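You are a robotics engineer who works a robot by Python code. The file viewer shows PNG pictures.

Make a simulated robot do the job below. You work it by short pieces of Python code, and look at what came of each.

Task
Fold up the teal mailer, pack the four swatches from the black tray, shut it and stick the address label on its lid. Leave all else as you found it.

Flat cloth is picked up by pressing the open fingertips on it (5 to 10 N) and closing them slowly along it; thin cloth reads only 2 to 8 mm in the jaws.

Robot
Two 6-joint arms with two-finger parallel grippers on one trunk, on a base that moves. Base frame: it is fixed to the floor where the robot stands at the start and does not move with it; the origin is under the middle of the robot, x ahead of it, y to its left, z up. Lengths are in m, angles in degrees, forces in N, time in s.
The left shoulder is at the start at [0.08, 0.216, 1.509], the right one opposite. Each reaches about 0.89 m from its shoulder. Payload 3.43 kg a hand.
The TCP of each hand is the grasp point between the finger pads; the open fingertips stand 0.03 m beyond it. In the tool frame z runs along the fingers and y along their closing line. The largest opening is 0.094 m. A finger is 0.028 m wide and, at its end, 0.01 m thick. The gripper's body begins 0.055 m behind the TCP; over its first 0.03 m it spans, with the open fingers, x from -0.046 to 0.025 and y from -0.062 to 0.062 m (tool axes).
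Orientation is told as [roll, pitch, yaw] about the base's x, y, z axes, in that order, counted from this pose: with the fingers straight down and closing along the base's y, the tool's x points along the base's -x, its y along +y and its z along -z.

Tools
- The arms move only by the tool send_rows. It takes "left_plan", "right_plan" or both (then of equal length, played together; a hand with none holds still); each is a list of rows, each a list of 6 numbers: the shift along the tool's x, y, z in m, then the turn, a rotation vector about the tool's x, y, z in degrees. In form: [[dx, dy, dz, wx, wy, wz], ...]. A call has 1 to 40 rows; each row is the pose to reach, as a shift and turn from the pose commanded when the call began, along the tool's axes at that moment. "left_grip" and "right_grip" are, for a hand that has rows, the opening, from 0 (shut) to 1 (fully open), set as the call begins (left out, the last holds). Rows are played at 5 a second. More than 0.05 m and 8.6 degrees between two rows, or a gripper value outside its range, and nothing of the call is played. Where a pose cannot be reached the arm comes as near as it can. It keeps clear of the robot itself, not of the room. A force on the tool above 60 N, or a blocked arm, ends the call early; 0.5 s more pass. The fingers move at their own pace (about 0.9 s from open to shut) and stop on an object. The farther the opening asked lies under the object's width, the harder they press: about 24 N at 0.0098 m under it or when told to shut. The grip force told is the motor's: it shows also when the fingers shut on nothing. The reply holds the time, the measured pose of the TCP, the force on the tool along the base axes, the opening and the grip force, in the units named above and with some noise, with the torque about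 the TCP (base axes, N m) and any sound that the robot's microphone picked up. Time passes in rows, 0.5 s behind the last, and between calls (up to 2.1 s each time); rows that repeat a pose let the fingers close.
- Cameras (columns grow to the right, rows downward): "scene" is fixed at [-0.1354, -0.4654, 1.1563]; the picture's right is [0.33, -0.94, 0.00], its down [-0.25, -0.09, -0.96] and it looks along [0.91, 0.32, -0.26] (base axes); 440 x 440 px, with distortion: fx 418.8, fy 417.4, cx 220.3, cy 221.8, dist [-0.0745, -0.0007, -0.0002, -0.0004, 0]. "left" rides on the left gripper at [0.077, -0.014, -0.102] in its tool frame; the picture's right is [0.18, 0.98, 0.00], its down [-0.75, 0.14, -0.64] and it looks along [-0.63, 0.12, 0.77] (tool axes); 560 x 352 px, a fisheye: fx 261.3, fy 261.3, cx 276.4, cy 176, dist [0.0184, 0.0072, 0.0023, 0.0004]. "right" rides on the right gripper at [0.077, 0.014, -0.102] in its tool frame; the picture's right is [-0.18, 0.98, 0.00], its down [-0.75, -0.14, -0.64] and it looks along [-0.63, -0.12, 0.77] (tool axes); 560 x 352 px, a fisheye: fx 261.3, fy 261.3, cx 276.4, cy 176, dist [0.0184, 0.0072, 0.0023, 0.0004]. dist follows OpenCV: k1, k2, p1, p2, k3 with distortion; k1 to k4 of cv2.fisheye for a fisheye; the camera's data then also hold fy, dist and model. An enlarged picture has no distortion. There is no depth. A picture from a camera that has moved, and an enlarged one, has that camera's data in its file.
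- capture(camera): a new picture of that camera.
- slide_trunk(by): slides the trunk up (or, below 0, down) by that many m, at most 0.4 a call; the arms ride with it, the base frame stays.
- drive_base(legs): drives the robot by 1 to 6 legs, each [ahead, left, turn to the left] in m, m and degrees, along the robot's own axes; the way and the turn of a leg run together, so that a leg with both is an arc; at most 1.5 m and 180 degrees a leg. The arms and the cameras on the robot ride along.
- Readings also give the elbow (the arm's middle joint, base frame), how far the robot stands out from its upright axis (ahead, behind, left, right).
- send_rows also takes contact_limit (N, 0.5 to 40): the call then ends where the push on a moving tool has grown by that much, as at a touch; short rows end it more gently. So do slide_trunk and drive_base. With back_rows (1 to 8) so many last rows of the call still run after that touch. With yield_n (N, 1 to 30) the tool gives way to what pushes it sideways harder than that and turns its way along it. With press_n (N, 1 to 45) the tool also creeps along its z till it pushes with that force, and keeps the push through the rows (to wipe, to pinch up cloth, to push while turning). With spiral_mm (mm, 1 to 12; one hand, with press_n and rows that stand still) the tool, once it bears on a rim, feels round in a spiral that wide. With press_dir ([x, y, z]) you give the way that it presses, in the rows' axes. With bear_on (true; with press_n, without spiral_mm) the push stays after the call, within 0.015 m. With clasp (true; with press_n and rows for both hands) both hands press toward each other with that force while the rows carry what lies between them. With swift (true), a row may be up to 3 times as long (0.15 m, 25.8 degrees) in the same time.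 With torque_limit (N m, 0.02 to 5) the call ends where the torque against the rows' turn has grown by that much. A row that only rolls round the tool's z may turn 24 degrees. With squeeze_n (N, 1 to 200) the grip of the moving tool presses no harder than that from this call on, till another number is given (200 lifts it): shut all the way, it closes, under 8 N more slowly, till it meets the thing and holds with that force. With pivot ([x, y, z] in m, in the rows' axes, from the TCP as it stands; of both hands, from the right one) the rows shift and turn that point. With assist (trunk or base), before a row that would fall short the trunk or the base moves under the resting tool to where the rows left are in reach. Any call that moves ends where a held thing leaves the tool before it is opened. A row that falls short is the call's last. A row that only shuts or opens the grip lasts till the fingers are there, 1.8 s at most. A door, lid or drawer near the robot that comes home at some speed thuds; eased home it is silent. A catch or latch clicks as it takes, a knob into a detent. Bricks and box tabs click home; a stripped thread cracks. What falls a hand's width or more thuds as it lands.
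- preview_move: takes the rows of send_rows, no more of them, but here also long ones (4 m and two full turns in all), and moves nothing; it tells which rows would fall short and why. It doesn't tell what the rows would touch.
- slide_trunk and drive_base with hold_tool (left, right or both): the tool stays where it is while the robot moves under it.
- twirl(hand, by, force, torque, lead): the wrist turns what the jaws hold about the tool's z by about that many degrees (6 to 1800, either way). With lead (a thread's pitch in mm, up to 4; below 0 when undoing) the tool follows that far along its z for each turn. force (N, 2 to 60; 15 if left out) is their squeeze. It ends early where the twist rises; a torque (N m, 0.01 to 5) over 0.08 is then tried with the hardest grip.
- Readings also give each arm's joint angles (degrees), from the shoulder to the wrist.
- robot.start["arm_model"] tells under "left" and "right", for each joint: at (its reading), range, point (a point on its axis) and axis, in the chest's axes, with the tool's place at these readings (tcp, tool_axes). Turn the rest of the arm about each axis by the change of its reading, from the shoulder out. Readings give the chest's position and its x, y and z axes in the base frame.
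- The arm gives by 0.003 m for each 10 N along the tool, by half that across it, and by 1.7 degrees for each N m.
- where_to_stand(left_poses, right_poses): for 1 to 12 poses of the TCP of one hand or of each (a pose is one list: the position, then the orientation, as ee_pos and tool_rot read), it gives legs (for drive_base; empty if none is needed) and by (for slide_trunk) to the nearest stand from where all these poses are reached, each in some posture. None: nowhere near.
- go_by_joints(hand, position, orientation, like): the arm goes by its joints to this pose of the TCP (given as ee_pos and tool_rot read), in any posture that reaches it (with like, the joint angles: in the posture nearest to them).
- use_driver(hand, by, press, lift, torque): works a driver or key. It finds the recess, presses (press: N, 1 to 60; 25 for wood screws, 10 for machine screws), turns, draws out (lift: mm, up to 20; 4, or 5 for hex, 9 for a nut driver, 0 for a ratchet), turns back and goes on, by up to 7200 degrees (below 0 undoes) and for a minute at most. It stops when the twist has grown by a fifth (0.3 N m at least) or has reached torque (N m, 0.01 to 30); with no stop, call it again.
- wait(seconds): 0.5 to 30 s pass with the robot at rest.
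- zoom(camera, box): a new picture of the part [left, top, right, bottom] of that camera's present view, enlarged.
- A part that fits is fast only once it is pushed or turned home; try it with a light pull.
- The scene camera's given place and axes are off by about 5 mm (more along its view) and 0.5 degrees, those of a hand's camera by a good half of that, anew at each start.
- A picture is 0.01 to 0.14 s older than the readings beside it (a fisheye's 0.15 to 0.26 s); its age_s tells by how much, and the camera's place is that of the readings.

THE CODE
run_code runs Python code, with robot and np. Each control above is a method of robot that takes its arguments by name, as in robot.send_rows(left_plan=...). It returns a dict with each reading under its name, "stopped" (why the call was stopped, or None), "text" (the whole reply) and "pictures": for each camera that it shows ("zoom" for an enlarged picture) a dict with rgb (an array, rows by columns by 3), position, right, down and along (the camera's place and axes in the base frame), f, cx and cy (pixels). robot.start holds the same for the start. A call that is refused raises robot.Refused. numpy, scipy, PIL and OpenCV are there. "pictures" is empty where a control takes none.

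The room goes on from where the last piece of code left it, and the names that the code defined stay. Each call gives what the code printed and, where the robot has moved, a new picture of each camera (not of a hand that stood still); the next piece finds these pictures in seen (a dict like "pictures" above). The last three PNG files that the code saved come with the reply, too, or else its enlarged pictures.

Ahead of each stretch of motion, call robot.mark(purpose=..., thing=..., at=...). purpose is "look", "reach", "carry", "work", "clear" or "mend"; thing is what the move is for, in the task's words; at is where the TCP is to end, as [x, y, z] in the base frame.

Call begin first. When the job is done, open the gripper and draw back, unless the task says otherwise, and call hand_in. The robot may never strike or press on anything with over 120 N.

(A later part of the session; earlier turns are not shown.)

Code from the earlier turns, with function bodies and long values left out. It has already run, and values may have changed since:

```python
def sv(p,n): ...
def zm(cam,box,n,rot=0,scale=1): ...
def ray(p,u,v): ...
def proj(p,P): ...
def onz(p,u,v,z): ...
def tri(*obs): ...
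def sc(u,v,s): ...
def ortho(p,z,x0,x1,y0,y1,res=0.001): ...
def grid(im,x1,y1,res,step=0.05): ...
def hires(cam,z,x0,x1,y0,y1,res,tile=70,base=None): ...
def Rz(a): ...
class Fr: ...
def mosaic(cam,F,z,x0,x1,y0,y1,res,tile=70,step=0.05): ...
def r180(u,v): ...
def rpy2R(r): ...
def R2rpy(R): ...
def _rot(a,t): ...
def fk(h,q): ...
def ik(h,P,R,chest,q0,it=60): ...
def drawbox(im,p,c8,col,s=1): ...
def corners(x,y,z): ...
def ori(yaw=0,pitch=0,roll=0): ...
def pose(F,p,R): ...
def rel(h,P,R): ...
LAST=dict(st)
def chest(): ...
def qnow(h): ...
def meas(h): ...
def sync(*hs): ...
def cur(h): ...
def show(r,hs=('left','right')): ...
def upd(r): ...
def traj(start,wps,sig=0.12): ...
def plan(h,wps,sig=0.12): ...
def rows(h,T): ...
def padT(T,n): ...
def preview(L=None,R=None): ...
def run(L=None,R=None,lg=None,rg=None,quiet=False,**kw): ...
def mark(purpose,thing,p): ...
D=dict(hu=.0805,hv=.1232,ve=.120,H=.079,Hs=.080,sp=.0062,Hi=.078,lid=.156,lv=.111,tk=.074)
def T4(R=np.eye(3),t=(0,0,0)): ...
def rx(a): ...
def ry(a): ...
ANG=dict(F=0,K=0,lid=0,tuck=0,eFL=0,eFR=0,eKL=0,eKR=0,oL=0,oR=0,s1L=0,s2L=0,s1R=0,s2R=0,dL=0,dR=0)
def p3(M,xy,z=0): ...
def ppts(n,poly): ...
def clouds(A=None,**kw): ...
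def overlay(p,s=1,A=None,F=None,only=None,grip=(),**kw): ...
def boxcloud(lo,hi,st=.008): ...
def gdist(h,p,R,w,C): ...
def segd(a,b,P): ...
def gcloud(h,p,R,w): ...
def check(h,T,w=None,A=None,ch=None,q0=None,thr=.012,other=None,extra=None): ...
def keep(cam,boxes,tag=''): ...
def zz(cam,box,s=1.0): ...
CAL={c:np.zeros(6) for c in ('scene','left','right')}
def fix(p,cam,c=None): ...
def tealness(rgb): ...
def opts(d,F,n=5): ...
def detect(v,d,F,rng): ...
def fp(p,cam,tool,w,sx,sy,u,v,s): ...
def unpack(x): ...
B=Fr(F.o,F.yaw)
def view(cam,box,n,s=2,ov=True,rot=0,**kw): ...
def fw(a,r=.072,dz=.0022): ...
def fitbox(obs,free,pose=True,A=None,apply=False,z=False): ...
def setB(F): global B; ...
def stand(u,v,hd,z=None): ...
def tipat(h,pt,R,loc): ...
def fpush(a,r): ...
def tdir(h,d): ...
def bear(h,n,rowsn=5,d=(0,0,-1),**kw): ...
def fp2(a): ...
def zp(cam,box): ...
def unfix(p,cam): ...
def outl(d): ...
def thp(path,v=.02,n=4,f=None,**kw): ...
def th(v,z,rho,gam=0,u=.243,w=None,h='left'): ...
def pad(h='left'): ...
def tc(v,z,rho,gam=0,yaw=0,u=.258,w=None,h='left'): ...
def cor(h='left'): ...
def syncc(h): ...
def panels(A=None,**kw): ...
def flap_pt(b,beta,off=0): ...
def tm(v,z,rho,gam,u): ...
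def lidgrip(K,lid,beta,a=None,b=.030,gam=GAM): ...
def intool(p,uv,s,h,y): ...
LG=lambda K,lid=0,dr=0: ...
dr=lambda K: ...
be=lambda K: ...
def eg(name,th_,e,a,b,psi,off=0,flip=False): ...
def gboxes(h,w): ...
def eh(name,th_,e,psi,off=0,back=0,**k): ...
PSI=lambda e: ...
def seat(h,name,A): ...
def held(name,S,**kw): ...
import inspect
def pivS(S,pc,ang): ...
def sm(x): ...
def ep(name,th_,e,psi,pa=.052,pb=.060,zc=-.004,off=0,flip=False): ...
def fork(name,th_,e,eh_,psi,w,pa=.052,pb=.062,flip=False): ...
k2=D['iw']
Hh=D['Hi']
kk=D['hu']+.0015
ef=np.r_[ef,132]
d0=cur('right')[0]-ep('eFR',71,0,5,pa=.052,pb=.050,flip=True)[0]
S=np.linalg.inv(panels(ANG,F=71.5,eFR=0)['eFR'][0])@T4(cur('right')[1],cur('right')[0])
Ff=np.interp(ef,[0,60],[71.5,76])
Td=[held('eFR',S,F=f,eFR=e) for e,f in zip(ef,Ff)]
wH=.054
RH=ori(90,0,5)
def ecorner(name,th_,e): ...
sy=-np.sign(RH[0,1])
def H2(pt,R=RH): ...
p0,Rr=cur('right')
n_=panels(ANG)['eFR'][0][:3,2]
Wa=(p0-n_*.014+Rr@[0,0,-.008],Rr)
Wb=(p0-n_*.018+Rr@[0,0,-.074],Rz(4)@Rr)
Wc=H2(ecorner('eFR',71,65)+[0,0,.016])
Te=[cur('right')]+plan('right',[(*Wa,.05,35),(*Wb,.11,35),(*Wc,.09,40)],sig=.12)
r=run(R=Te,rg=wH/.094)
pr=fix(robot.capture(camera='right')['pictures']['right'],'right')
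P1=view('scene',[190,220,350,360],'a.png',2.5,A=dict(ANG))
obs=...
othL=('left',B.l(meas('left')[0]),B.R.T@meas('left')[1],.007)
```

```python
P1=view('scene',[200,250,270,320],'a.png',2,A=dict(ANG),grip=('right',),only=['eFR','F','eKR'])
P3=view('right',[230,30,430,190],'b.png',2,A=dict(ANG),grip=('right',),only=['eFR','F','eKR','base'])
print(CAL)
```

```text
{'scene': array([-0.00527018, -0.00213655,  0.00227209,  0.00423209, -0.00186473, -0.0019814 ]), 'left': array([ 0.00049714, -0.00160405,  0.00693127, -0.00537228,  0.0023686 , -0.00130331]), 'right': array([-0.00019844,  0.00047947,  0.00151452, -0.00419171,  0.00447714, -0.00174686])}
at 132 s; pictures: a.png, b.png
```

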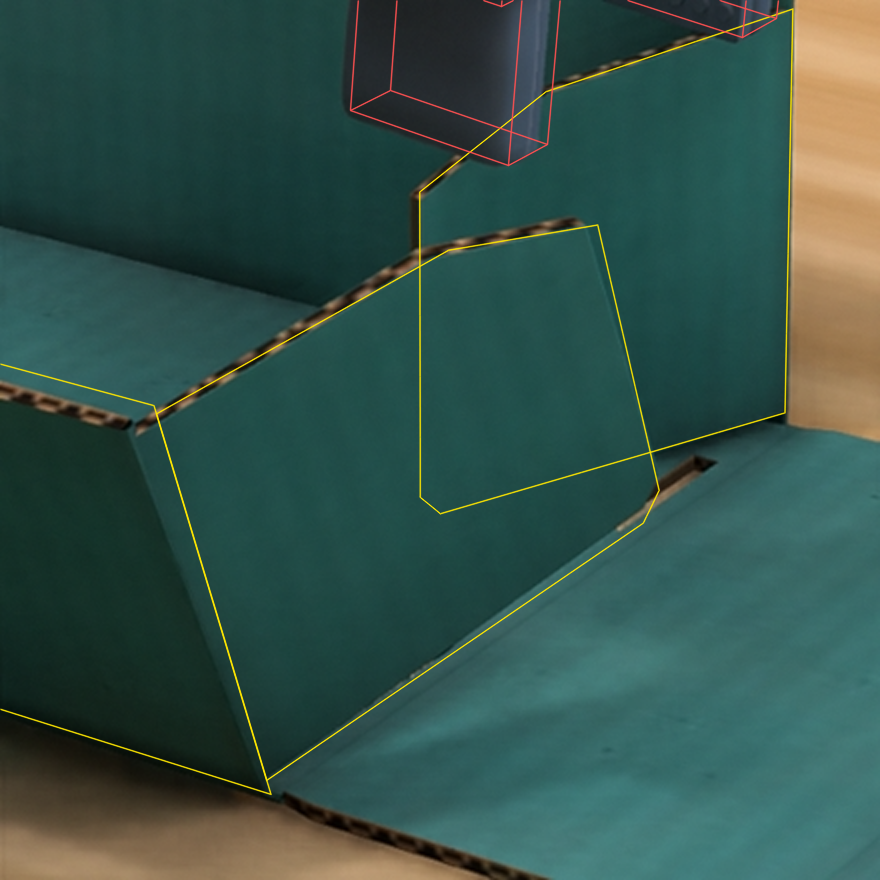

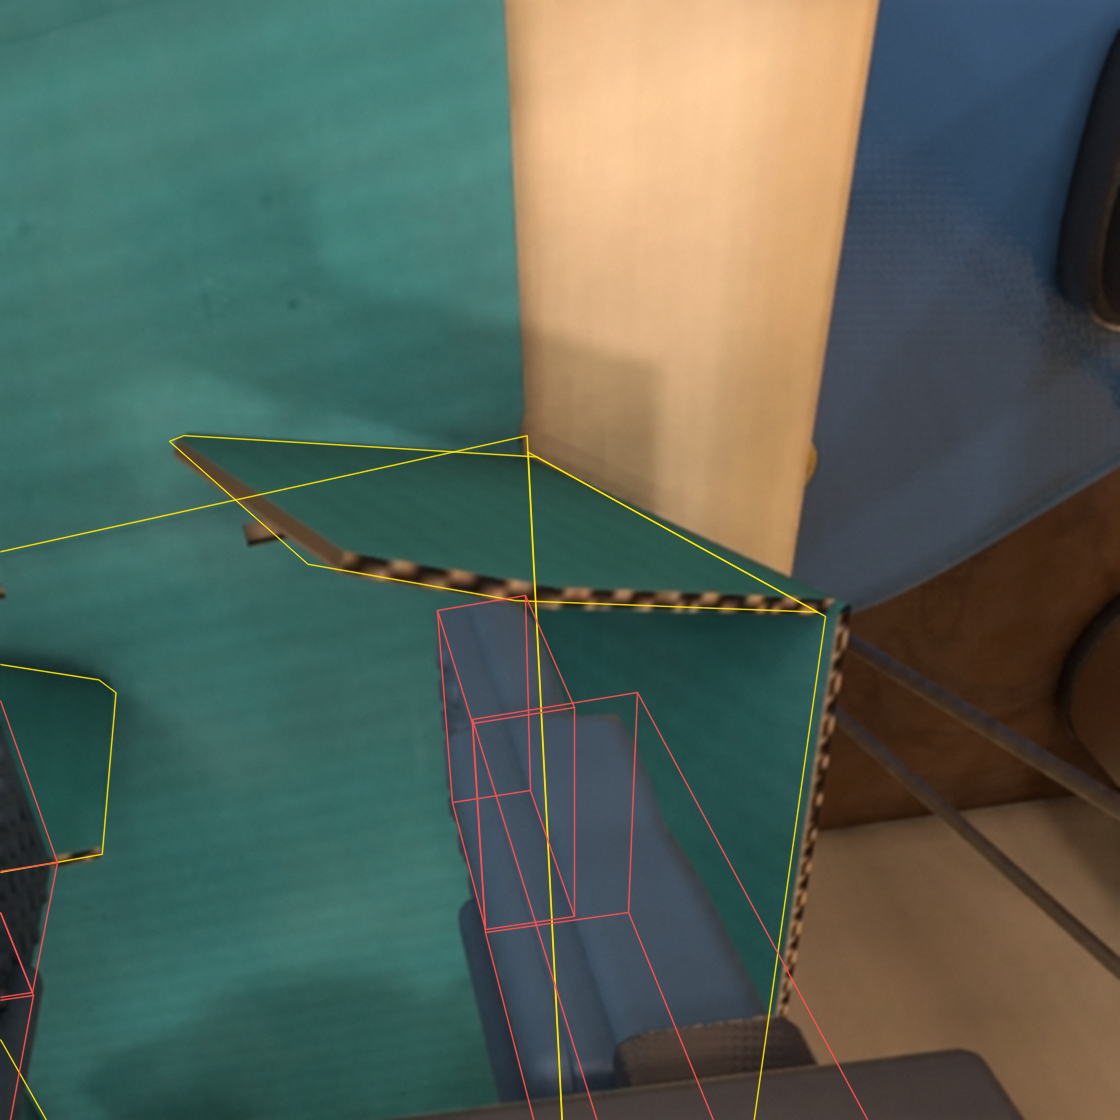

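```python
for nm,a,b in (('wall top',(134,429),(838,607)),('corner',(420,253),(545,596)),('tip top',(580,222),(345,560))):
    X=tri([(P1,*sc(*a,2)),(P3,*sc(*b,2))]) if 'obs' in inspect.signature(tri).parameters or True else None
    X=X[0] if isinstance(X,tuple) else X
    print(nm,B.l(X).round(4))
obs=[(P1,2,'F',(-D['H'],-D['ve']),(134,429)),(P3,2,'F',(-D['H'],-D['ve']),(841,607)),(P1,2,'eFR',(-.0598,-.0745),(580,222)),(P3,2,'eFR',(-.0598,-.0745),(345,560)),(P3,2,'eFR',(-.0069,-.0745),(174,446)),
     (P1,2,'oR',(-kk,-.001),(287,799)),(P1,2,'eKR',(.0598,-.0745),(416,193)),(P1,2,'K',(D['H'],-D['ve']),(793,9))]
F_,A_=fitbox(obs,['F','eFR','eKR'],pose=False)
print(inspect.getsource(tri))
```

```text
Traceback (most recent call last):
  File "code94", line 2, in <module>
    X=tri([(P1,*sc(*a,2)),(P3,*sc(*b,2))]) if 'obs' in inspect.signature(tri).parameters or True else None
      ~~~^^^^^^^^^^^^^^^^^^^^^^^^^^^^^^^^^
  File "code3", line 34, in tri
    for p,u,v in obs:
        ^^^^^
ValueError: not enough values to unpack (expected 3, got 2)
at 132 s; pictures: none, as the robot has not moved
```

```python
for nm,a,b in (('wall top',(134,429),(838,607)),('corner',(420,253),(545,596)),('tip top',(580,222),(345,560))):
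    X=tri((P1,*sc(*a,2)),(P3,*sc(*b,2)))
    print(nm,X, B.l(X[0] if isinstance(X,tuple) else X).round(4))
obs=[(P1,2,'F',(-D['H'],-D['ve']),(134,429)),(P3,2,'F',(-D['H'],-D['ve']),(841,607)),(P1,2,'eFR',(-.0598,-.0745),(580,222)),(P3,2,'eFR',(-.0598,-.0745),(345,560)),(P3,2,'eFR',(-.0069,-.0745),(174,446)),
     (P1,2,'oR',(-kk,-.001),(287,799)),(P1,2,'eKR',(.0598,-.0745),(416,193)),(P1,2,'K',(D['H'],-D['ve']),(793,9))]
F_,A_=fitbox(obs,['F','eFR','eKR'],pose=False)
print(ecorner('eFR',A_['F'],A_['eFR']))
```

```text
wall top (array([ 0.48211592, -0.22495158,  0.86982593]), [0.0002, 0.0002]) [-0.1111 -0.1165  0.0699]
corner (array([ 0.51932632, -0.25455892,  0.88512755]), [0.0009, 0.0009]) [-0.0677 -0.136   0.0852]
tip top (array([ 0.54039533, -0.27134894,  0.88465837]), [0.0002, 0.0002]) [-0.0432 -0.1472  0.0847]
shift [0. 0.] yaw 0.0 {'F': np.float64(64.5), 'eFR': np.float64(66.6), 'eKR': np.float64(114.4)} res [ 0.5 -0.4  0.9 -0.2  0.4 -0.2 -0.2  0.3  0.9 -0.1  0.2  0.9  0.2 -0.4 -0.1 -1.5]
[-0.0681869  -0.13741656  0.08578011]
at 132 s; pictures: none, as the robot has not moved
```

```python
ANG.update(F=64.5,eFR=66.6,eKR=114.4)
c0=np.array([-.0675,-.1367,.0856]); dc=c0-ecorner('eFR',64.5,66.6)
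T1=plan('right',[(*H2(c0+[.0,0,.0015],ori(90,2,5)),.04,20)],sig=.1)
mark('work','front wall and right ears of the mailer',H2(ecorner('eFR',91.3,116))[0])
r=run(R=T1)
N=13; s=sm(np.arange(1,N+1)/N)*.6+.4*np.arange(1,N+1)/N
ee=np.interp(s,[0,.8,1],[66.6,114,115]); FF=np.interp(s,[0,.8,1],[64.5,84,91])
T2=[cur('right')]*2+[H2(ecorner('eFR',f,e)+dc*(1-x)+[0,0,.0015],ori(90,2*(1-x),5)) for f,e,x in zip(FF,ee,s)]
r=run(R=T2,press_n=4,press_dir=tdir('right',(0,0,-1)),bear_on=True); show(r,('left',))
ANG.update(F=91,eFR=115)
P1=view('scene',[190,230,290,330],'a.png',2,A=dict(ANG),grip=('right',),only=['eFR','F','eKR'])
P3=view('right',[180,30,400,210],'b.png',2,A=dict(ANG),grip=('right',),only=['eFR','F','eKR','base'])
```

```text
t 132.7 stopped: None
  right p [-0.0359 -0.14    0.1181] err [ 0.6 -0.6  0. ] [-0.1  0.3 -0.1] F [ 1.46 -0.87  3.5 ] M [-0.     0.082  0.02 ] w 0.0532 0.1
  >> right joints allow a turn about the tool's z of: [250.0, -90.0]
t 136.2 stopped: None
  right p [-0.0018 -0.0978  0.1053] err [-1.6  1.3  1.7] [ 0.   0.3 -0.3] F [-1.33 -1.68  1.2 ] M [-0.015  0.099 -0.04 ] w 0.0538 0.0
  >> right joints allow a turn about the tool's z of: [240.0, -90.0]
t 136.2 stopped: None
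  left p [0.0258 0.0957 0.0435] err [ 4.8 -1.7 -2. ] [-0.5  0.6  0.2] F [ 0.28  3.37 11.  ] M [-0.245  0.031  0.15 ] w 0.0067 20.3
  >> right joints allow a turn about the tool's z of: [240.0, -90.0]
at 136 s; pictures: scene, right, a.png, b.png
```

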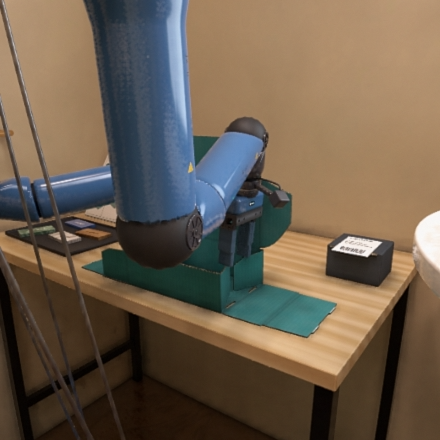

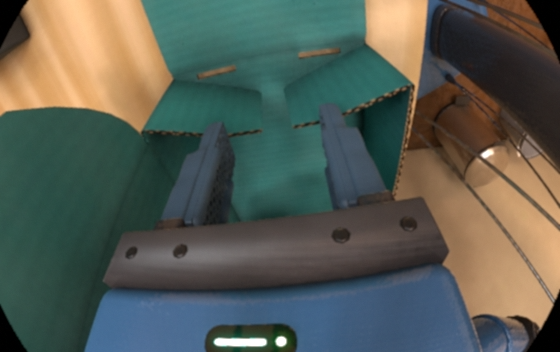

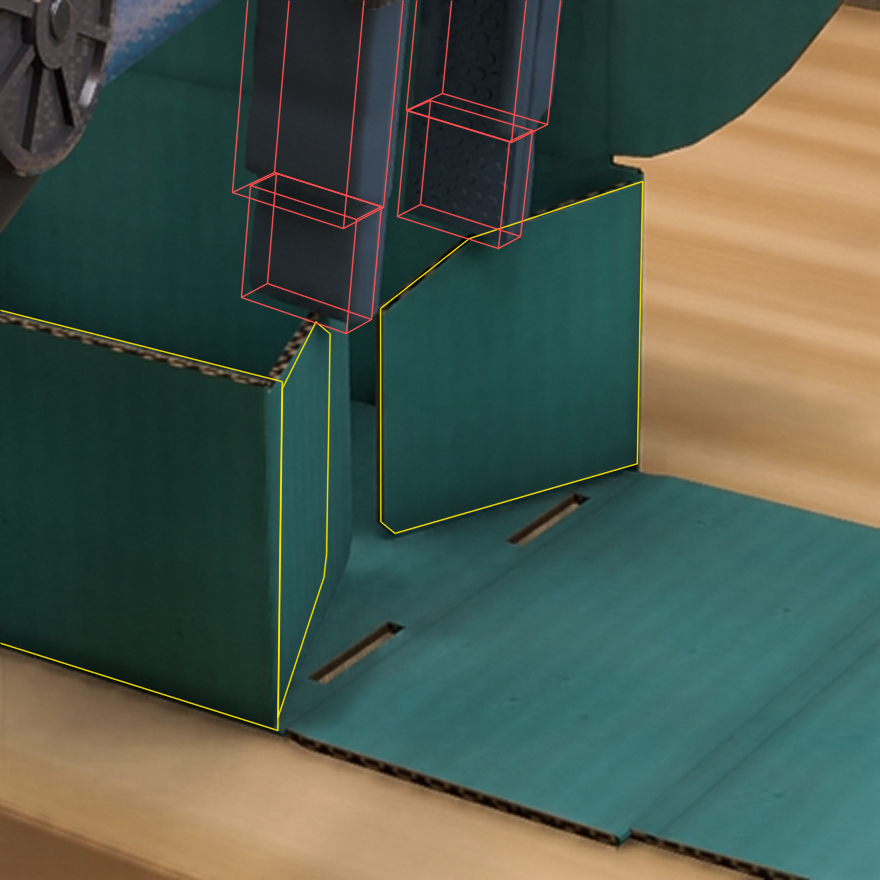

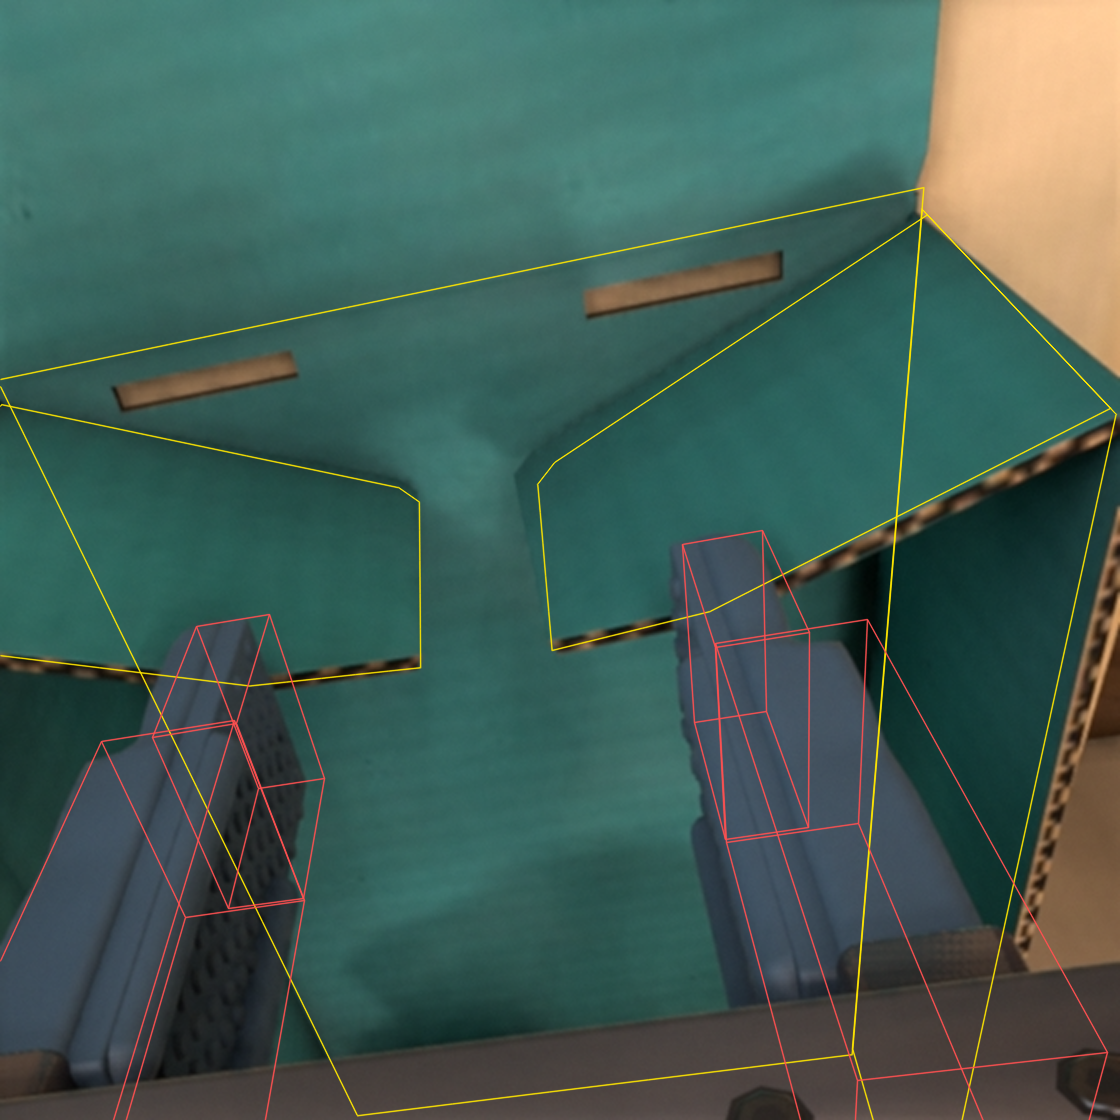

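```python
syncc('right'); p0,Rr=cur('right')
T=[(p0+np.array([.0038,.002,-.002])*x,Rr) for x in (.35,.7,1,1,1,1,1)]
r=run(R=T,press_n=16,press_dir=tdir('right',(0,0,-1)),bear_on=True); show(r,('left',))
P1=view('scene',[190,230,290,330],'a.png',2,A=dict(ANG),grip=('right',),only=['eFR','F','eKR'])
P3=view('right',[180,30,400,210],'b.png',2,A=dict(ANG),grip=('right',),only=['eFR','F','eKR','base'])
```

```text
t 137.9 stopped: None
  right p [ 0.0026 -0.0971  0.103 ] err [ 0.7 -1.4 -0.3] [-0.2 -0.5  0.1] F [-2.45 -1.34 15.8 ] M [-0.075 -0.029 -0.09 ] w 0.0517 0.1
  >> right joints allow a turn about the tool's z of: [240.0, -90.0]
t 137.9 stopped: None
  left p [0.0257 0.0958 0.0434] err [ 4.6 -1.6 -2.1] [-0.6  0.5  0.1] F [ 2.42  2.26 11.8 ] M [-0.226  0.036  0.18 ] w 0.0067 20.3
  >> right joints allow a turn about the tool's z of: [240.0, -90.0]
at 138 s; pictures: scene, right, a.png, b.png
```

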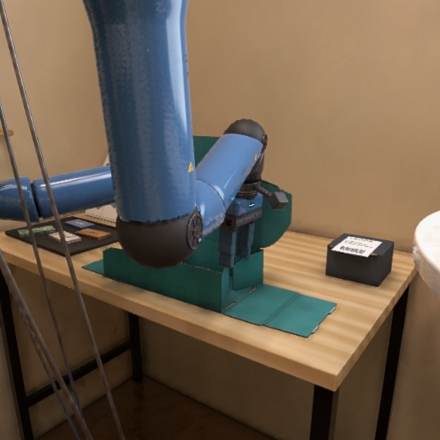

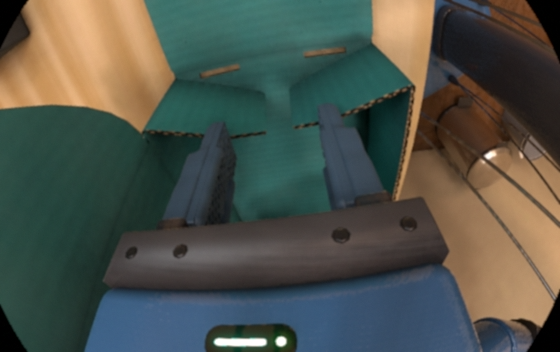

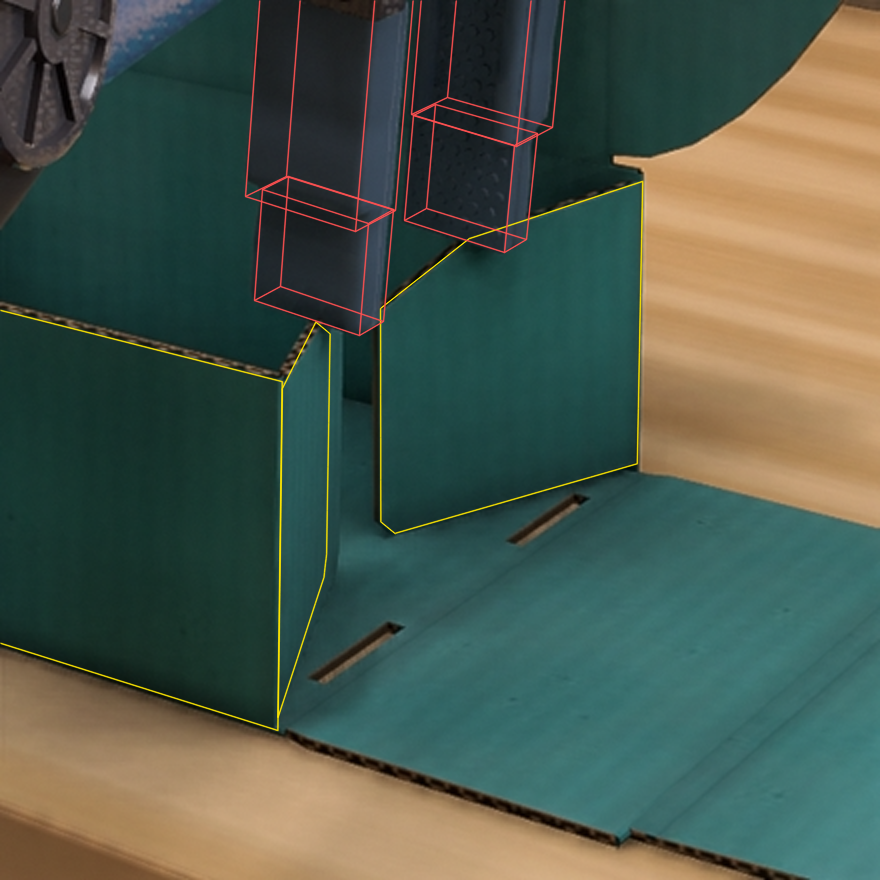

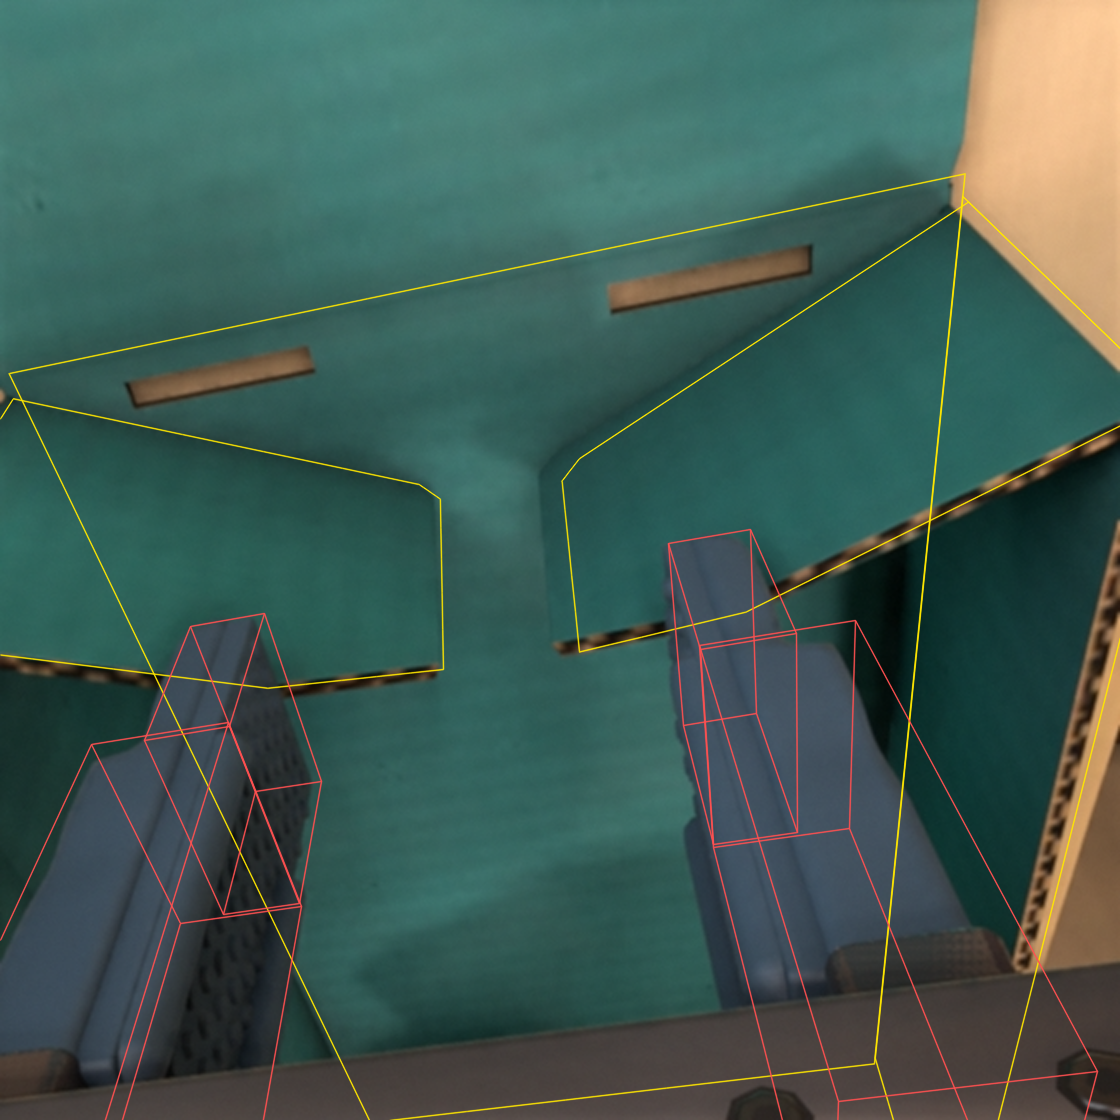

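```python
P0=view('scene',[210,260,350,360],'a.png',2,A=dict(ANG))
pl=fix(robot.capture(camera='left')['pictures']['left'],'left'); sv(overlay(pl,2),'b.png')
P2=view('scene',[70,225,150,305],'c.png',2,A=dict(ANG))
```

```text
at 138 s; pictures: a.png, b.png, c.png
```

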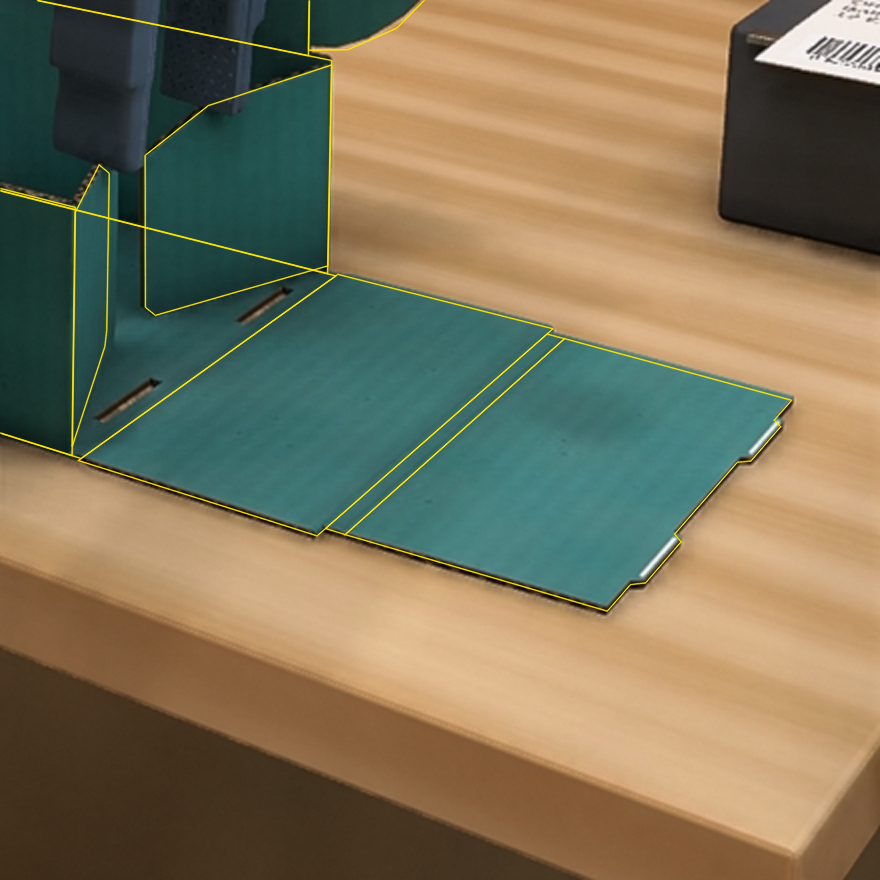

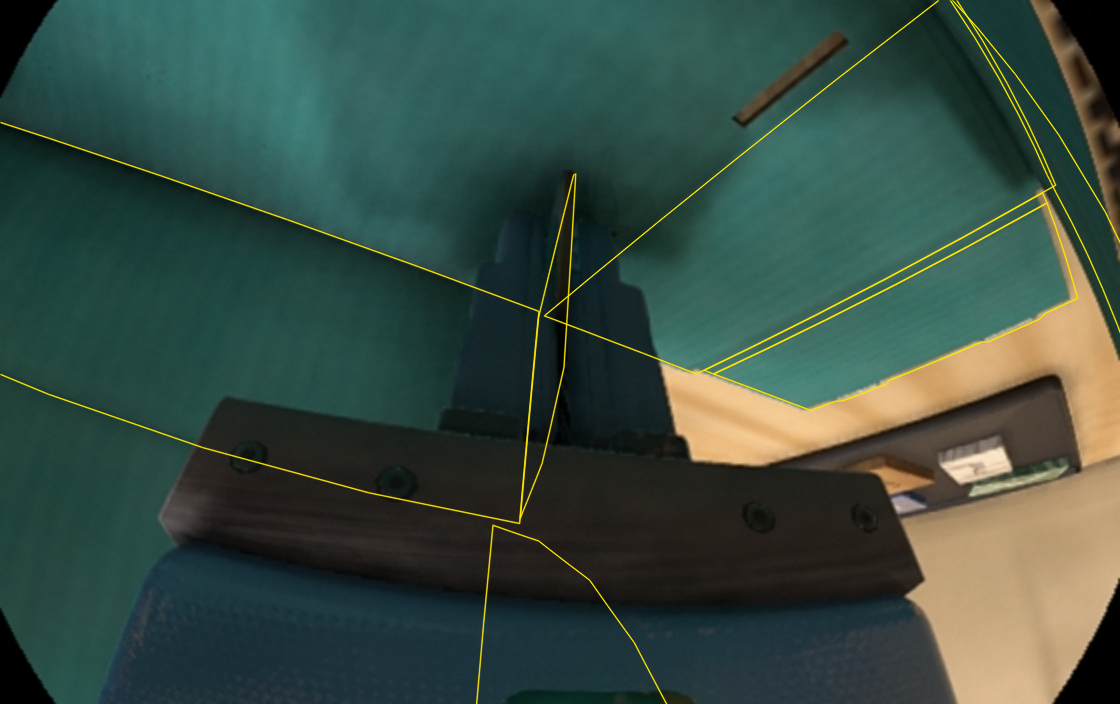

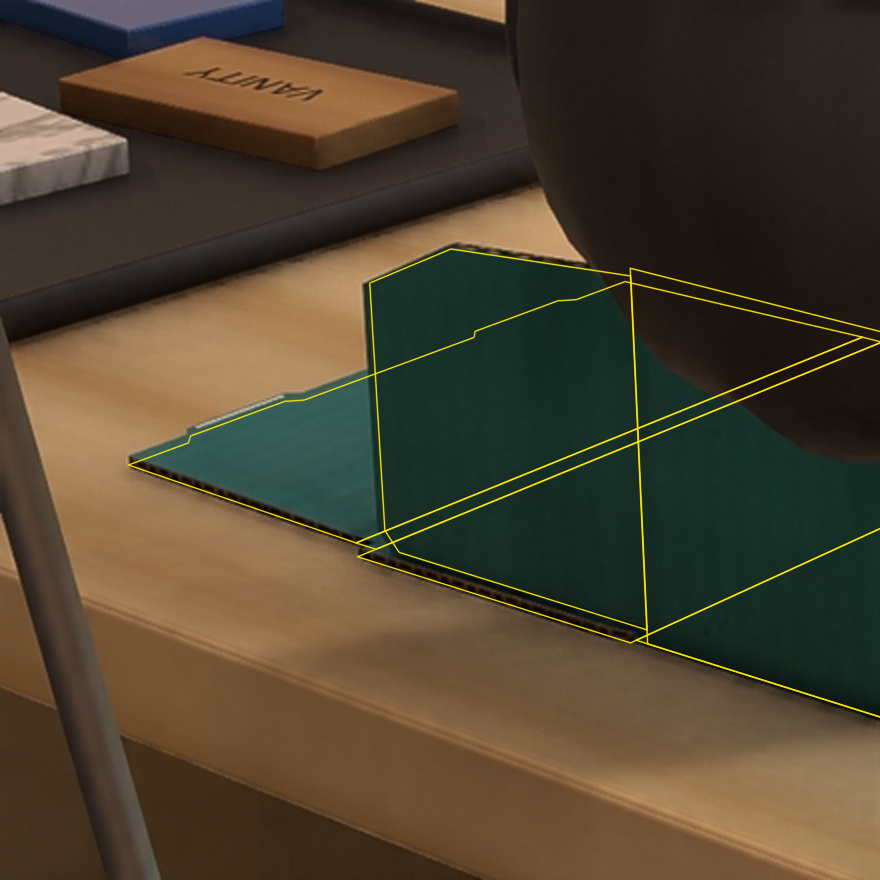

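```python
setB(Fr(B.w([.001,0.0003,0]),B.yaw)); ANG.update(F=91.3,K=91.2,eFR=113,eKR=115.5,eKL=112)
othR=('right',B.l(meas('right')[0]),B.R.T@meas('right')[1],.052)
def fork2(name,th_,e,eh_,psi,w,pa=.052,pb=.062,flip=False,face=-1):
    "a finger just touches the ear's outer (face=-1) or inner (+1) face; the hand is turned as for eh_"
    _,R=ep(name,th_,eh_,psi,flip=flip); M=panels(ANG,**{name[1]:th_,name:e})[name][0]
    s=-1 if name[1]=='F' else 1; g=1 if name[2]=='L' else -1
    n=-face*M[:3,2]; sy=-np.sign(R[:,1]@n)
    p=p3(M,np.array([[s*pa,g*pb]]),face*.0015)[0]-R@[0,sy*(w/2-.002),-.004]
    pts=np.array([[x,sy*w/2,.03] for x in (-.0135,.0135)]+[[x,sy*(w/2-.002),z] for x in (-.014,.014) for z in (.004,-.012)])
    d=((pts@R.T+p-M[:3,3])@n).max()+.0015
    return p-n*d,R
wl=.048
syncc('left'); p0,Rl=cur('left'); pm=B.l(meas('left')[0]); print(p0,pm)
W0=(pm+[0,0,.008],Rl); W1=fork2('eKL',91.2,110,102,17,wl,pa=.056,pb=.056,face=1); W2=fork2('eKL',91.2,92.5,91,14,wl,pa=.056,pb=.055,face=1)
W3=(W2[0]+[0,-.004,.002],W2[1]); W4=(W3[0]+W3[1]@[0,0,-.062],Rz(6)@W3[1])
Tf=plan('left',[(*W0,.02,20),(*W1,.04,25),(*W2,.03,25)],sig=.1); Tf+= [Tf[-1]]
Tg=traj(Tf[-1],[(*W3,.03),(*W4,.09,30)],sig=.08)
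q=check('left',Tf+Tg,w=wl,A=lambda i:dict(ANG,eKL=np.interp(i,[5,len(Tf)-2],[112,92.5])),other=othR,thr=.012)
mark('work','back-left ear of the mailer',Tf[-1][0])
r=run(L=Tf,lg=wl/.094); show(r,('right',)); ANG['eKL']=92.5
pl=fix(robot.capture(camera='left')['pictures']['left'],'left'); sv(overlay(pl,2),'b.png')
```

```text
[0.02488879 0.09537317 0.04031669] [0.02472505 0.09551649 0.04342982]
left 18 rows; ik err 0.0001 qmin [-32.  -7. 102. -19. -99.  22.] qmax [-20.  -4. 119.  -6. -84.  54.] maxstep 5.0
   near: eKL/fin-1 1@9, eKL/tip-1 1@9, F/cam 3@0, base/tip-1 7@0, oL/tip+1 7@0, base/tip+1 7@0, desk/tip+1 9@0, desk/tip-1 9@0
t 140.5 stopped: None
  left p [0.0222 0.1332 0.0502] err [-1.3 -2.  -2.2] [ 0.   0.3 -0.3] F [ 0.02 -0.1  -0.5 ] M [-0.019 -0.005  0.02 ] w 0.0482 0.1
  >> left joints allow a turn about the tool's z of: [190.0, -150.0]
t 140.5 stopped: None
  right p [ 0.002  -0.097   0.1031] err [0.4 0.4 0.1] [ 0.3 -0.1 -0. ] F [-2.79  1.25 16.5 ] M [-0.014 -0.107  0.05 ] w 0.052 0.1
  >> left joints allow a turn about the tool's z of: [190.0, -150.0]
at 141 s; pictures: scene, left, b.png
```

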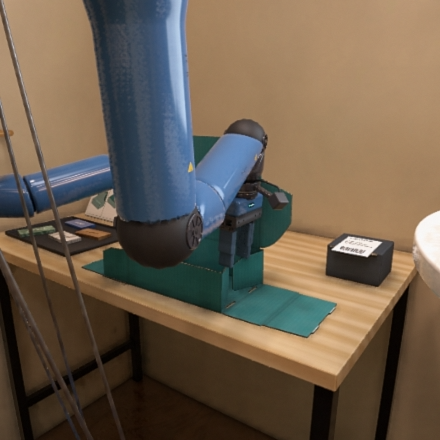

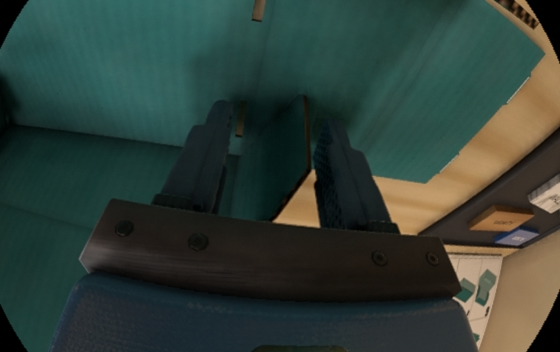

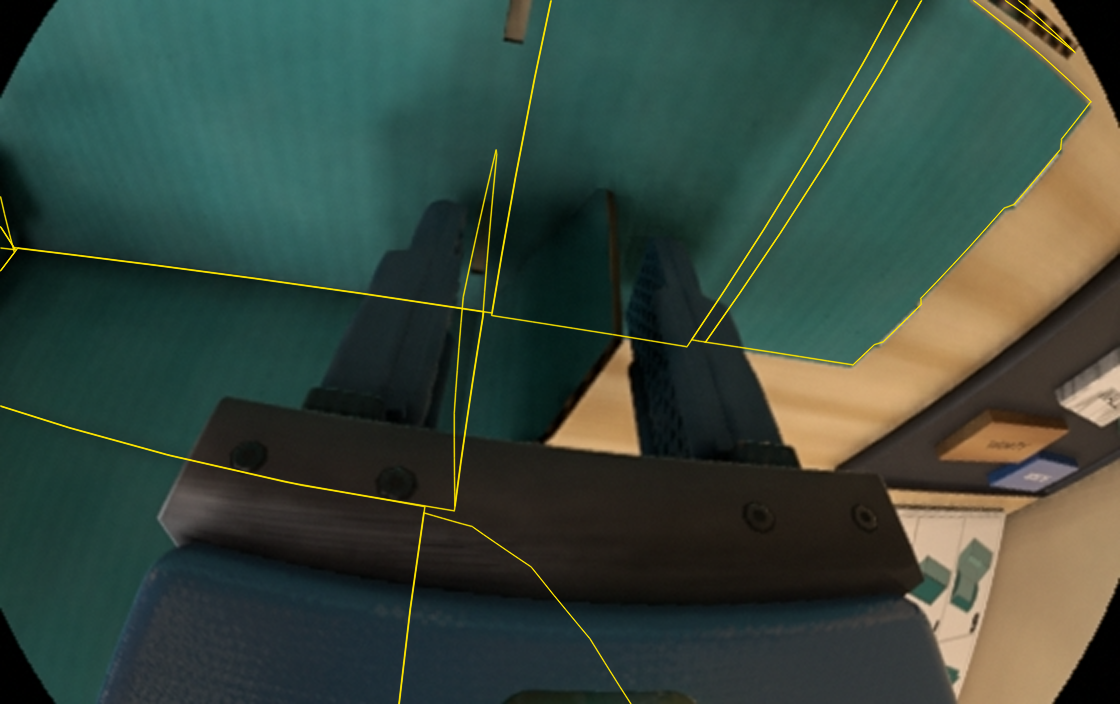

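```python
sync('left')
Wa=fork2('eKL',91.2,80,86,14,wl,pa=.056,pb=.055); Wb=fork2('eKL',91.2,92.5,91,14,wl,pa=.056,pb=.055)
T=plan('left',[(*Wa,.05,25),(*Wb,.035,25)],sig=.1)
check('left',T,w=wl,A=lambda i:dict(ANG,eKL=np.interp(i,[0,len(T)-1],[62,92.5])),other=othR,thr=.012)
mark('mend','back-left ear of the mailer',T[-1][0])
r=run(L=T)
syncc('right'); mark('work','right ears of the mailer',cur('right')[0])
r=run(R=[cur('right')]*5,rg=.0485/.094,press_n=26,press_dir=tdir('right',(0,0,-1)),bear_on=True); show(r,('left',))
pl=fix(robot.capture(camera='left')['pictures']['left'],'left'); sv(overlay(pl,2),'b.png')
P3=view('right',[180,30,400,210],'a.png',1.5,A=dict(ANG),grip=('right',),only=['eFR','F','eKR','base'])
```

```text
left 6 rows; ik err 0.0000 qmin [-27.  -6. 105.  -7. -88.  21.] qmax [-21.  -4. 107.  -6. -87.  28.] maxstep 3.0
   near: eKL/fin+1 -1@3, eKL/tip+1 -0@3
t 142.0 stopped: None
  left p [0.0241 0.0969 0.0538] err [-0.   1.8  1.3] [-0.2  0.4 -0.1] F [-0.85  0.09  0.  ] M [-0.002  0.01   0.01 ] w 0.0482 0.2
  >> left joints allow a turn about the tool's z of: [200.0, -140.0]
t 143.2 stopped: None
  right p [ 0.0024 -0.0975  0.1021] err [ 0.1 -0.2  4.7] [-0.4 -0.6  0. ] F [-3.61 -1.63 26.2 ] M [-0.104 -0.243 -0.07 ] w 0.0501 2.2
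  >> right joints allow a turn about the tool's z of: [240.0, -90.0]
t 143.2 stopped: None
  left p [0.0238 0.0968 0.054 ] err [-0.3  1.8  1.5] [-0.2  0.3 -0.1] F [-0.2   0.78  0.5 ] M [-0.027 -0.017 -0.01 ] w 0.0484 0.0
  >> right joints allow a turn about the tool's z of: [240.0, -90.0]
at 143 s; pictures: scene, left, b.png, a.png
```

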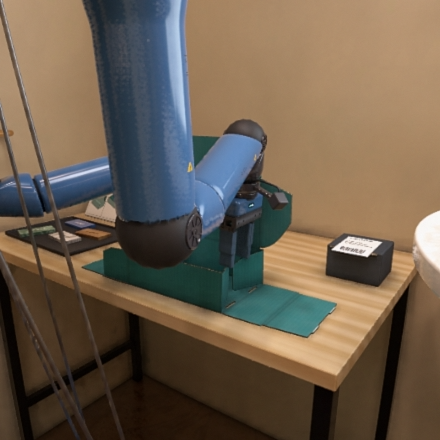

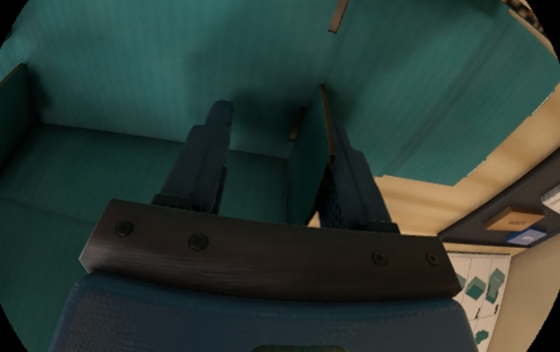

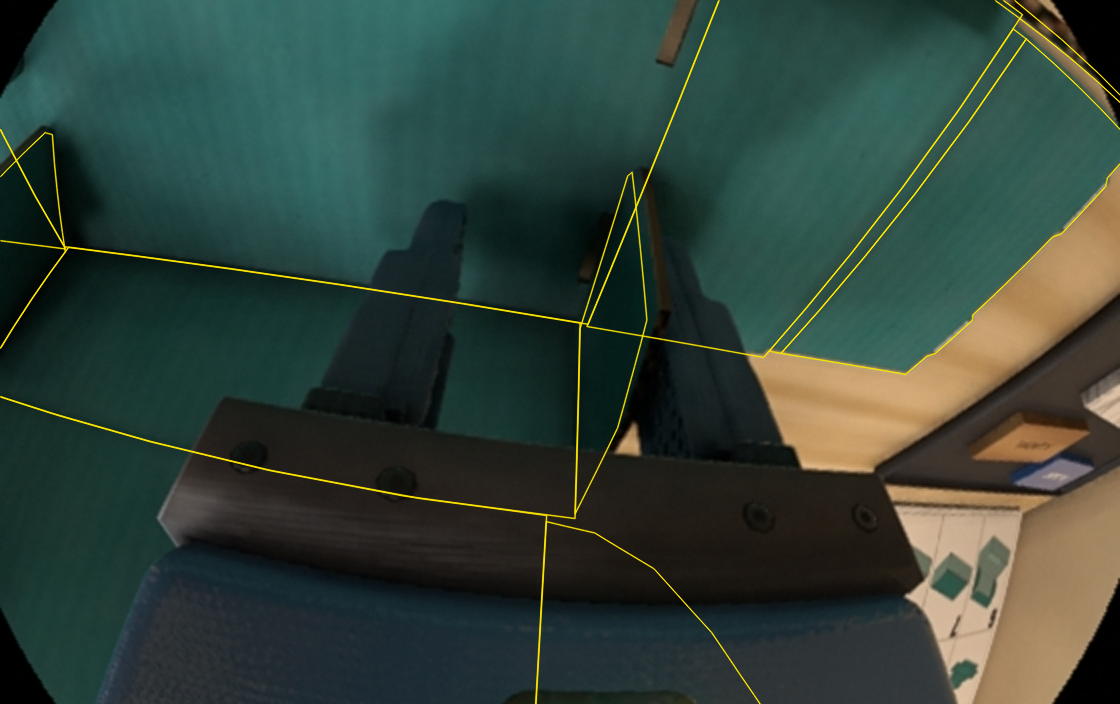

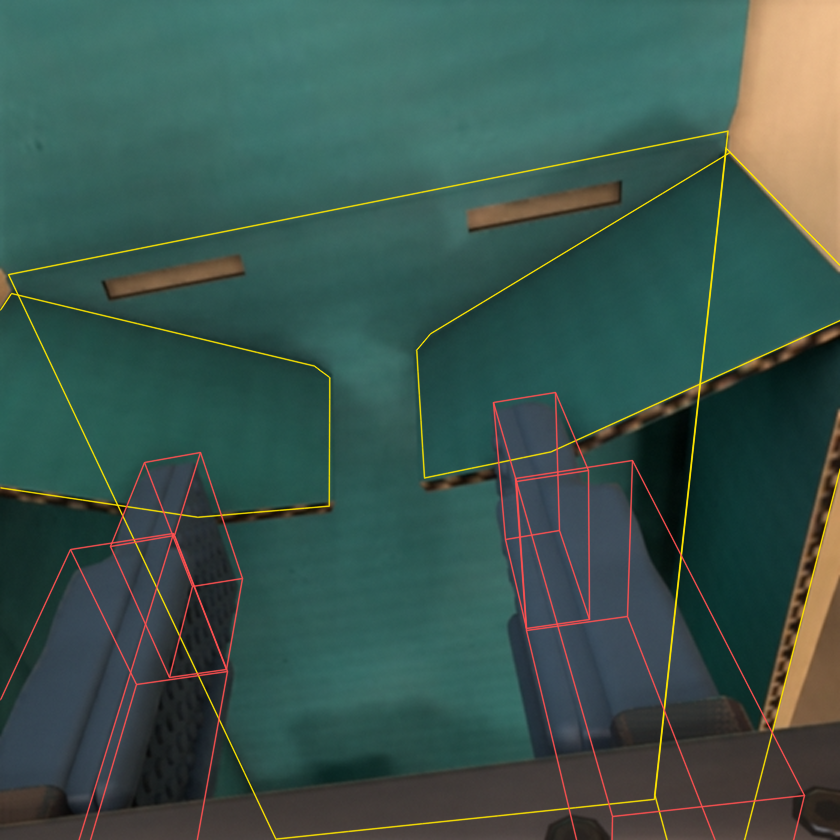

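```python
obs=[(pl,2,'eKL',(.0598,.0745),(665,317)),(pl,2,'eKL',(.0069,.0745),(644,172))]
F_,A_=fitbox(obs,['eKL'],pose=False)
othR=('right',B.l(meas('right')[0]),B.R.T@meas('right')[1],.05)
sync('left'); p0,Rl=cur('left')
dv=np.radians(93-A_['eKL'])*.05+.0012; print(dv)
W1=(p0+[0,-dv,0],Rl); W2=(p0+[0,.006,.004],Rl); W3=(W2[0]+Rl@[0,0,-.06],Rz(8)@Rl)
Gf=ep('eFL',91.3,45,3,pa=.056,pb=.052,flip=True)[1]
pF=p3(panels(ANG,eFL=0)['eFL'][0],np.array([[-.052,.052]]))[0]
W5=(pF+[.001,0,0],Gf); W4=(W5[0]+Gf@[0,0,-.066],Gf)
Th=plan('left',[(*W1,.015)],sig=.06)+[W1]
Th+=traj(W1,[(*W2,.04),(*W3,.1,30),(*W4,.12,35),(*W5,.08,30)],sig=.12)
q=check('left',Th,w=wl,A=dict(ANG,eKL=92),other=othR,thr=.015)
N=16; s=np.arange(1,N+1)/N; ef=np.r_[93*(sm(s)*.5+.5*s),93]; eh_=np.interp(ef,[0,93],[45,90])
Ti=[fork2('eFL',91.3,e,h_,3,wl,pa=.052,pb=np.interp(e,[0,93],[.056,.052]),flip=True) for e,h_ in zip(ef,eh_)]
q=check('left',Ti,w=wl,A=lambda i:dict(ANG,eKL=92,eFL=ef[i]),q0=q,other=othR,thr=.015)
print(W5[0],np.array([t_[0] for t_ in Ti]).round(4)[::3])
preview(L=Th+Ti)
```

```text
shift [0. 0.] yaw 0.0 {'eKL': np.float64(89.8)} res [-0.4  1.1  0.   0.7]
0.004024346605618841
left 21 rows; ik err 0.0056 qmin [ -27.  -14.  105.   -8. -115.   27.] qmax [-14.  -4. 125.   3. -88.  61.] maxstep 4.0
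   near: eKL/tip+1 1@2, eKL/fin+1 1@2, eFL/fin+1 7@19, eFL/tip-1 7@20, eFL/tip+1 8@17, eFL/fin-1 8@20
left 17 rows; ik err 0.0001 qmin [ -25.  -12.  103.    2. -105.   26.] qmax [ -16.   -1.  114.    3. -104.   61.] maxstep 3.0
   near: eFL/fin+1 3@0, eFL/tip+1 4@13, eKL/fin-1 11@7, eFL/tip-1 12@0, eFL/fin-1 12@0, eKL/tip-1 13@7, eKL/fin+1 15@15
[-0.07666106  0.16952667  0.05348662] [[-0.0708  0.1578  0.0493]
 [-0.0565  0.155   0.049 ]
 [-0.0398  0.1445  0.0486]
 [-0.0278  0.1265  0.0484]
 [-0.0242  0.1072  0.0483]
 [-0.0259  0.0951  0.0483]]
preview 38 every row is in reach
at 143 s; pictures: scene
```

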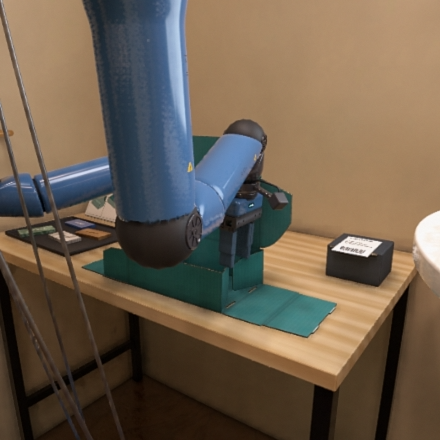

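```python
W5=(pF+[.001,-.006,-.003],Gf); W4=(W5[0]+[-.002,0,.068],ry(-7)@Gf)
Th=plan('left',[(*W1,.015)],sig=.06)+[W1]
Tj=traj(W1,[(*W2,.04),(*W3,.1,30),(*W4,.12,35),(*W5,.08,30)],sig=.12)
q=check('left',Th+Tj,w=wl,A=dict(ANG,eKL=92),other=othR,thr=.015)
mark('work','back-left ear of the mailer',W1[0])
r=run(L=Th)
mark('reach','front-left ear of the mailer',W5[0])
r=run(L=Tj); show(r,('right',))
pl=fix(robot.capture(camera='left')['pictures']['left'],'left'); sv(overlay(pl,2),'b.png')
```

```text
left 20 rows; ik err 0.0001 qmin [ -27.  -15.  105.   -9. -109.   27.] qmax [-15.  -4. 128.   3. -88.  63.] maxstep 5.0
   near: eKL/tip+1 1@2, eKL/fin+1 1@2, eFL/fin+1 6@19, eFL/tip+1 7@19, eFL/tip-1 7@16, eFL/fin-1 7@17
t 144.1 stopped: None
  left p [0.0219 0.0953 0.0525] err [-1.9  2.5 -1.5] [0.2 0.1 0.1] F [ 1.75  6.53 -1.  ] M [-0.07  -0.049 -0.11 ] w 0.0498 3.3
  >> left joints allow a turn about the tool's z of: [200.0, -140.0]
t 148.1 stopped: None
  left p [-0.079   0.1638  0.0494] err [-2.3  0.2 -1.1] [ 0.2 -0.2  0.2] F [0.39 0.1  0.2 ] M [-0.007 -0.012 -0.01 ] w 0.0483 0.0
  >> left joints allow a turn about the tool's z of: [230.0, -110.0]
t 148.1 stopped: None
  right p [ 0.0026 -0.0977  0.1022] err [ 0.3 -0.2  0.1] [ 0.1 -0.1  0.2] F [-4.77 -1.52 25.5 ] M [-0.116 -0.236  0.02 ] w 0.0496 2.1
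  >> left joints allow a turn about the tool's z of: [230.0, -110.0]
at 148 s; pictures: scene, left, b.png
```

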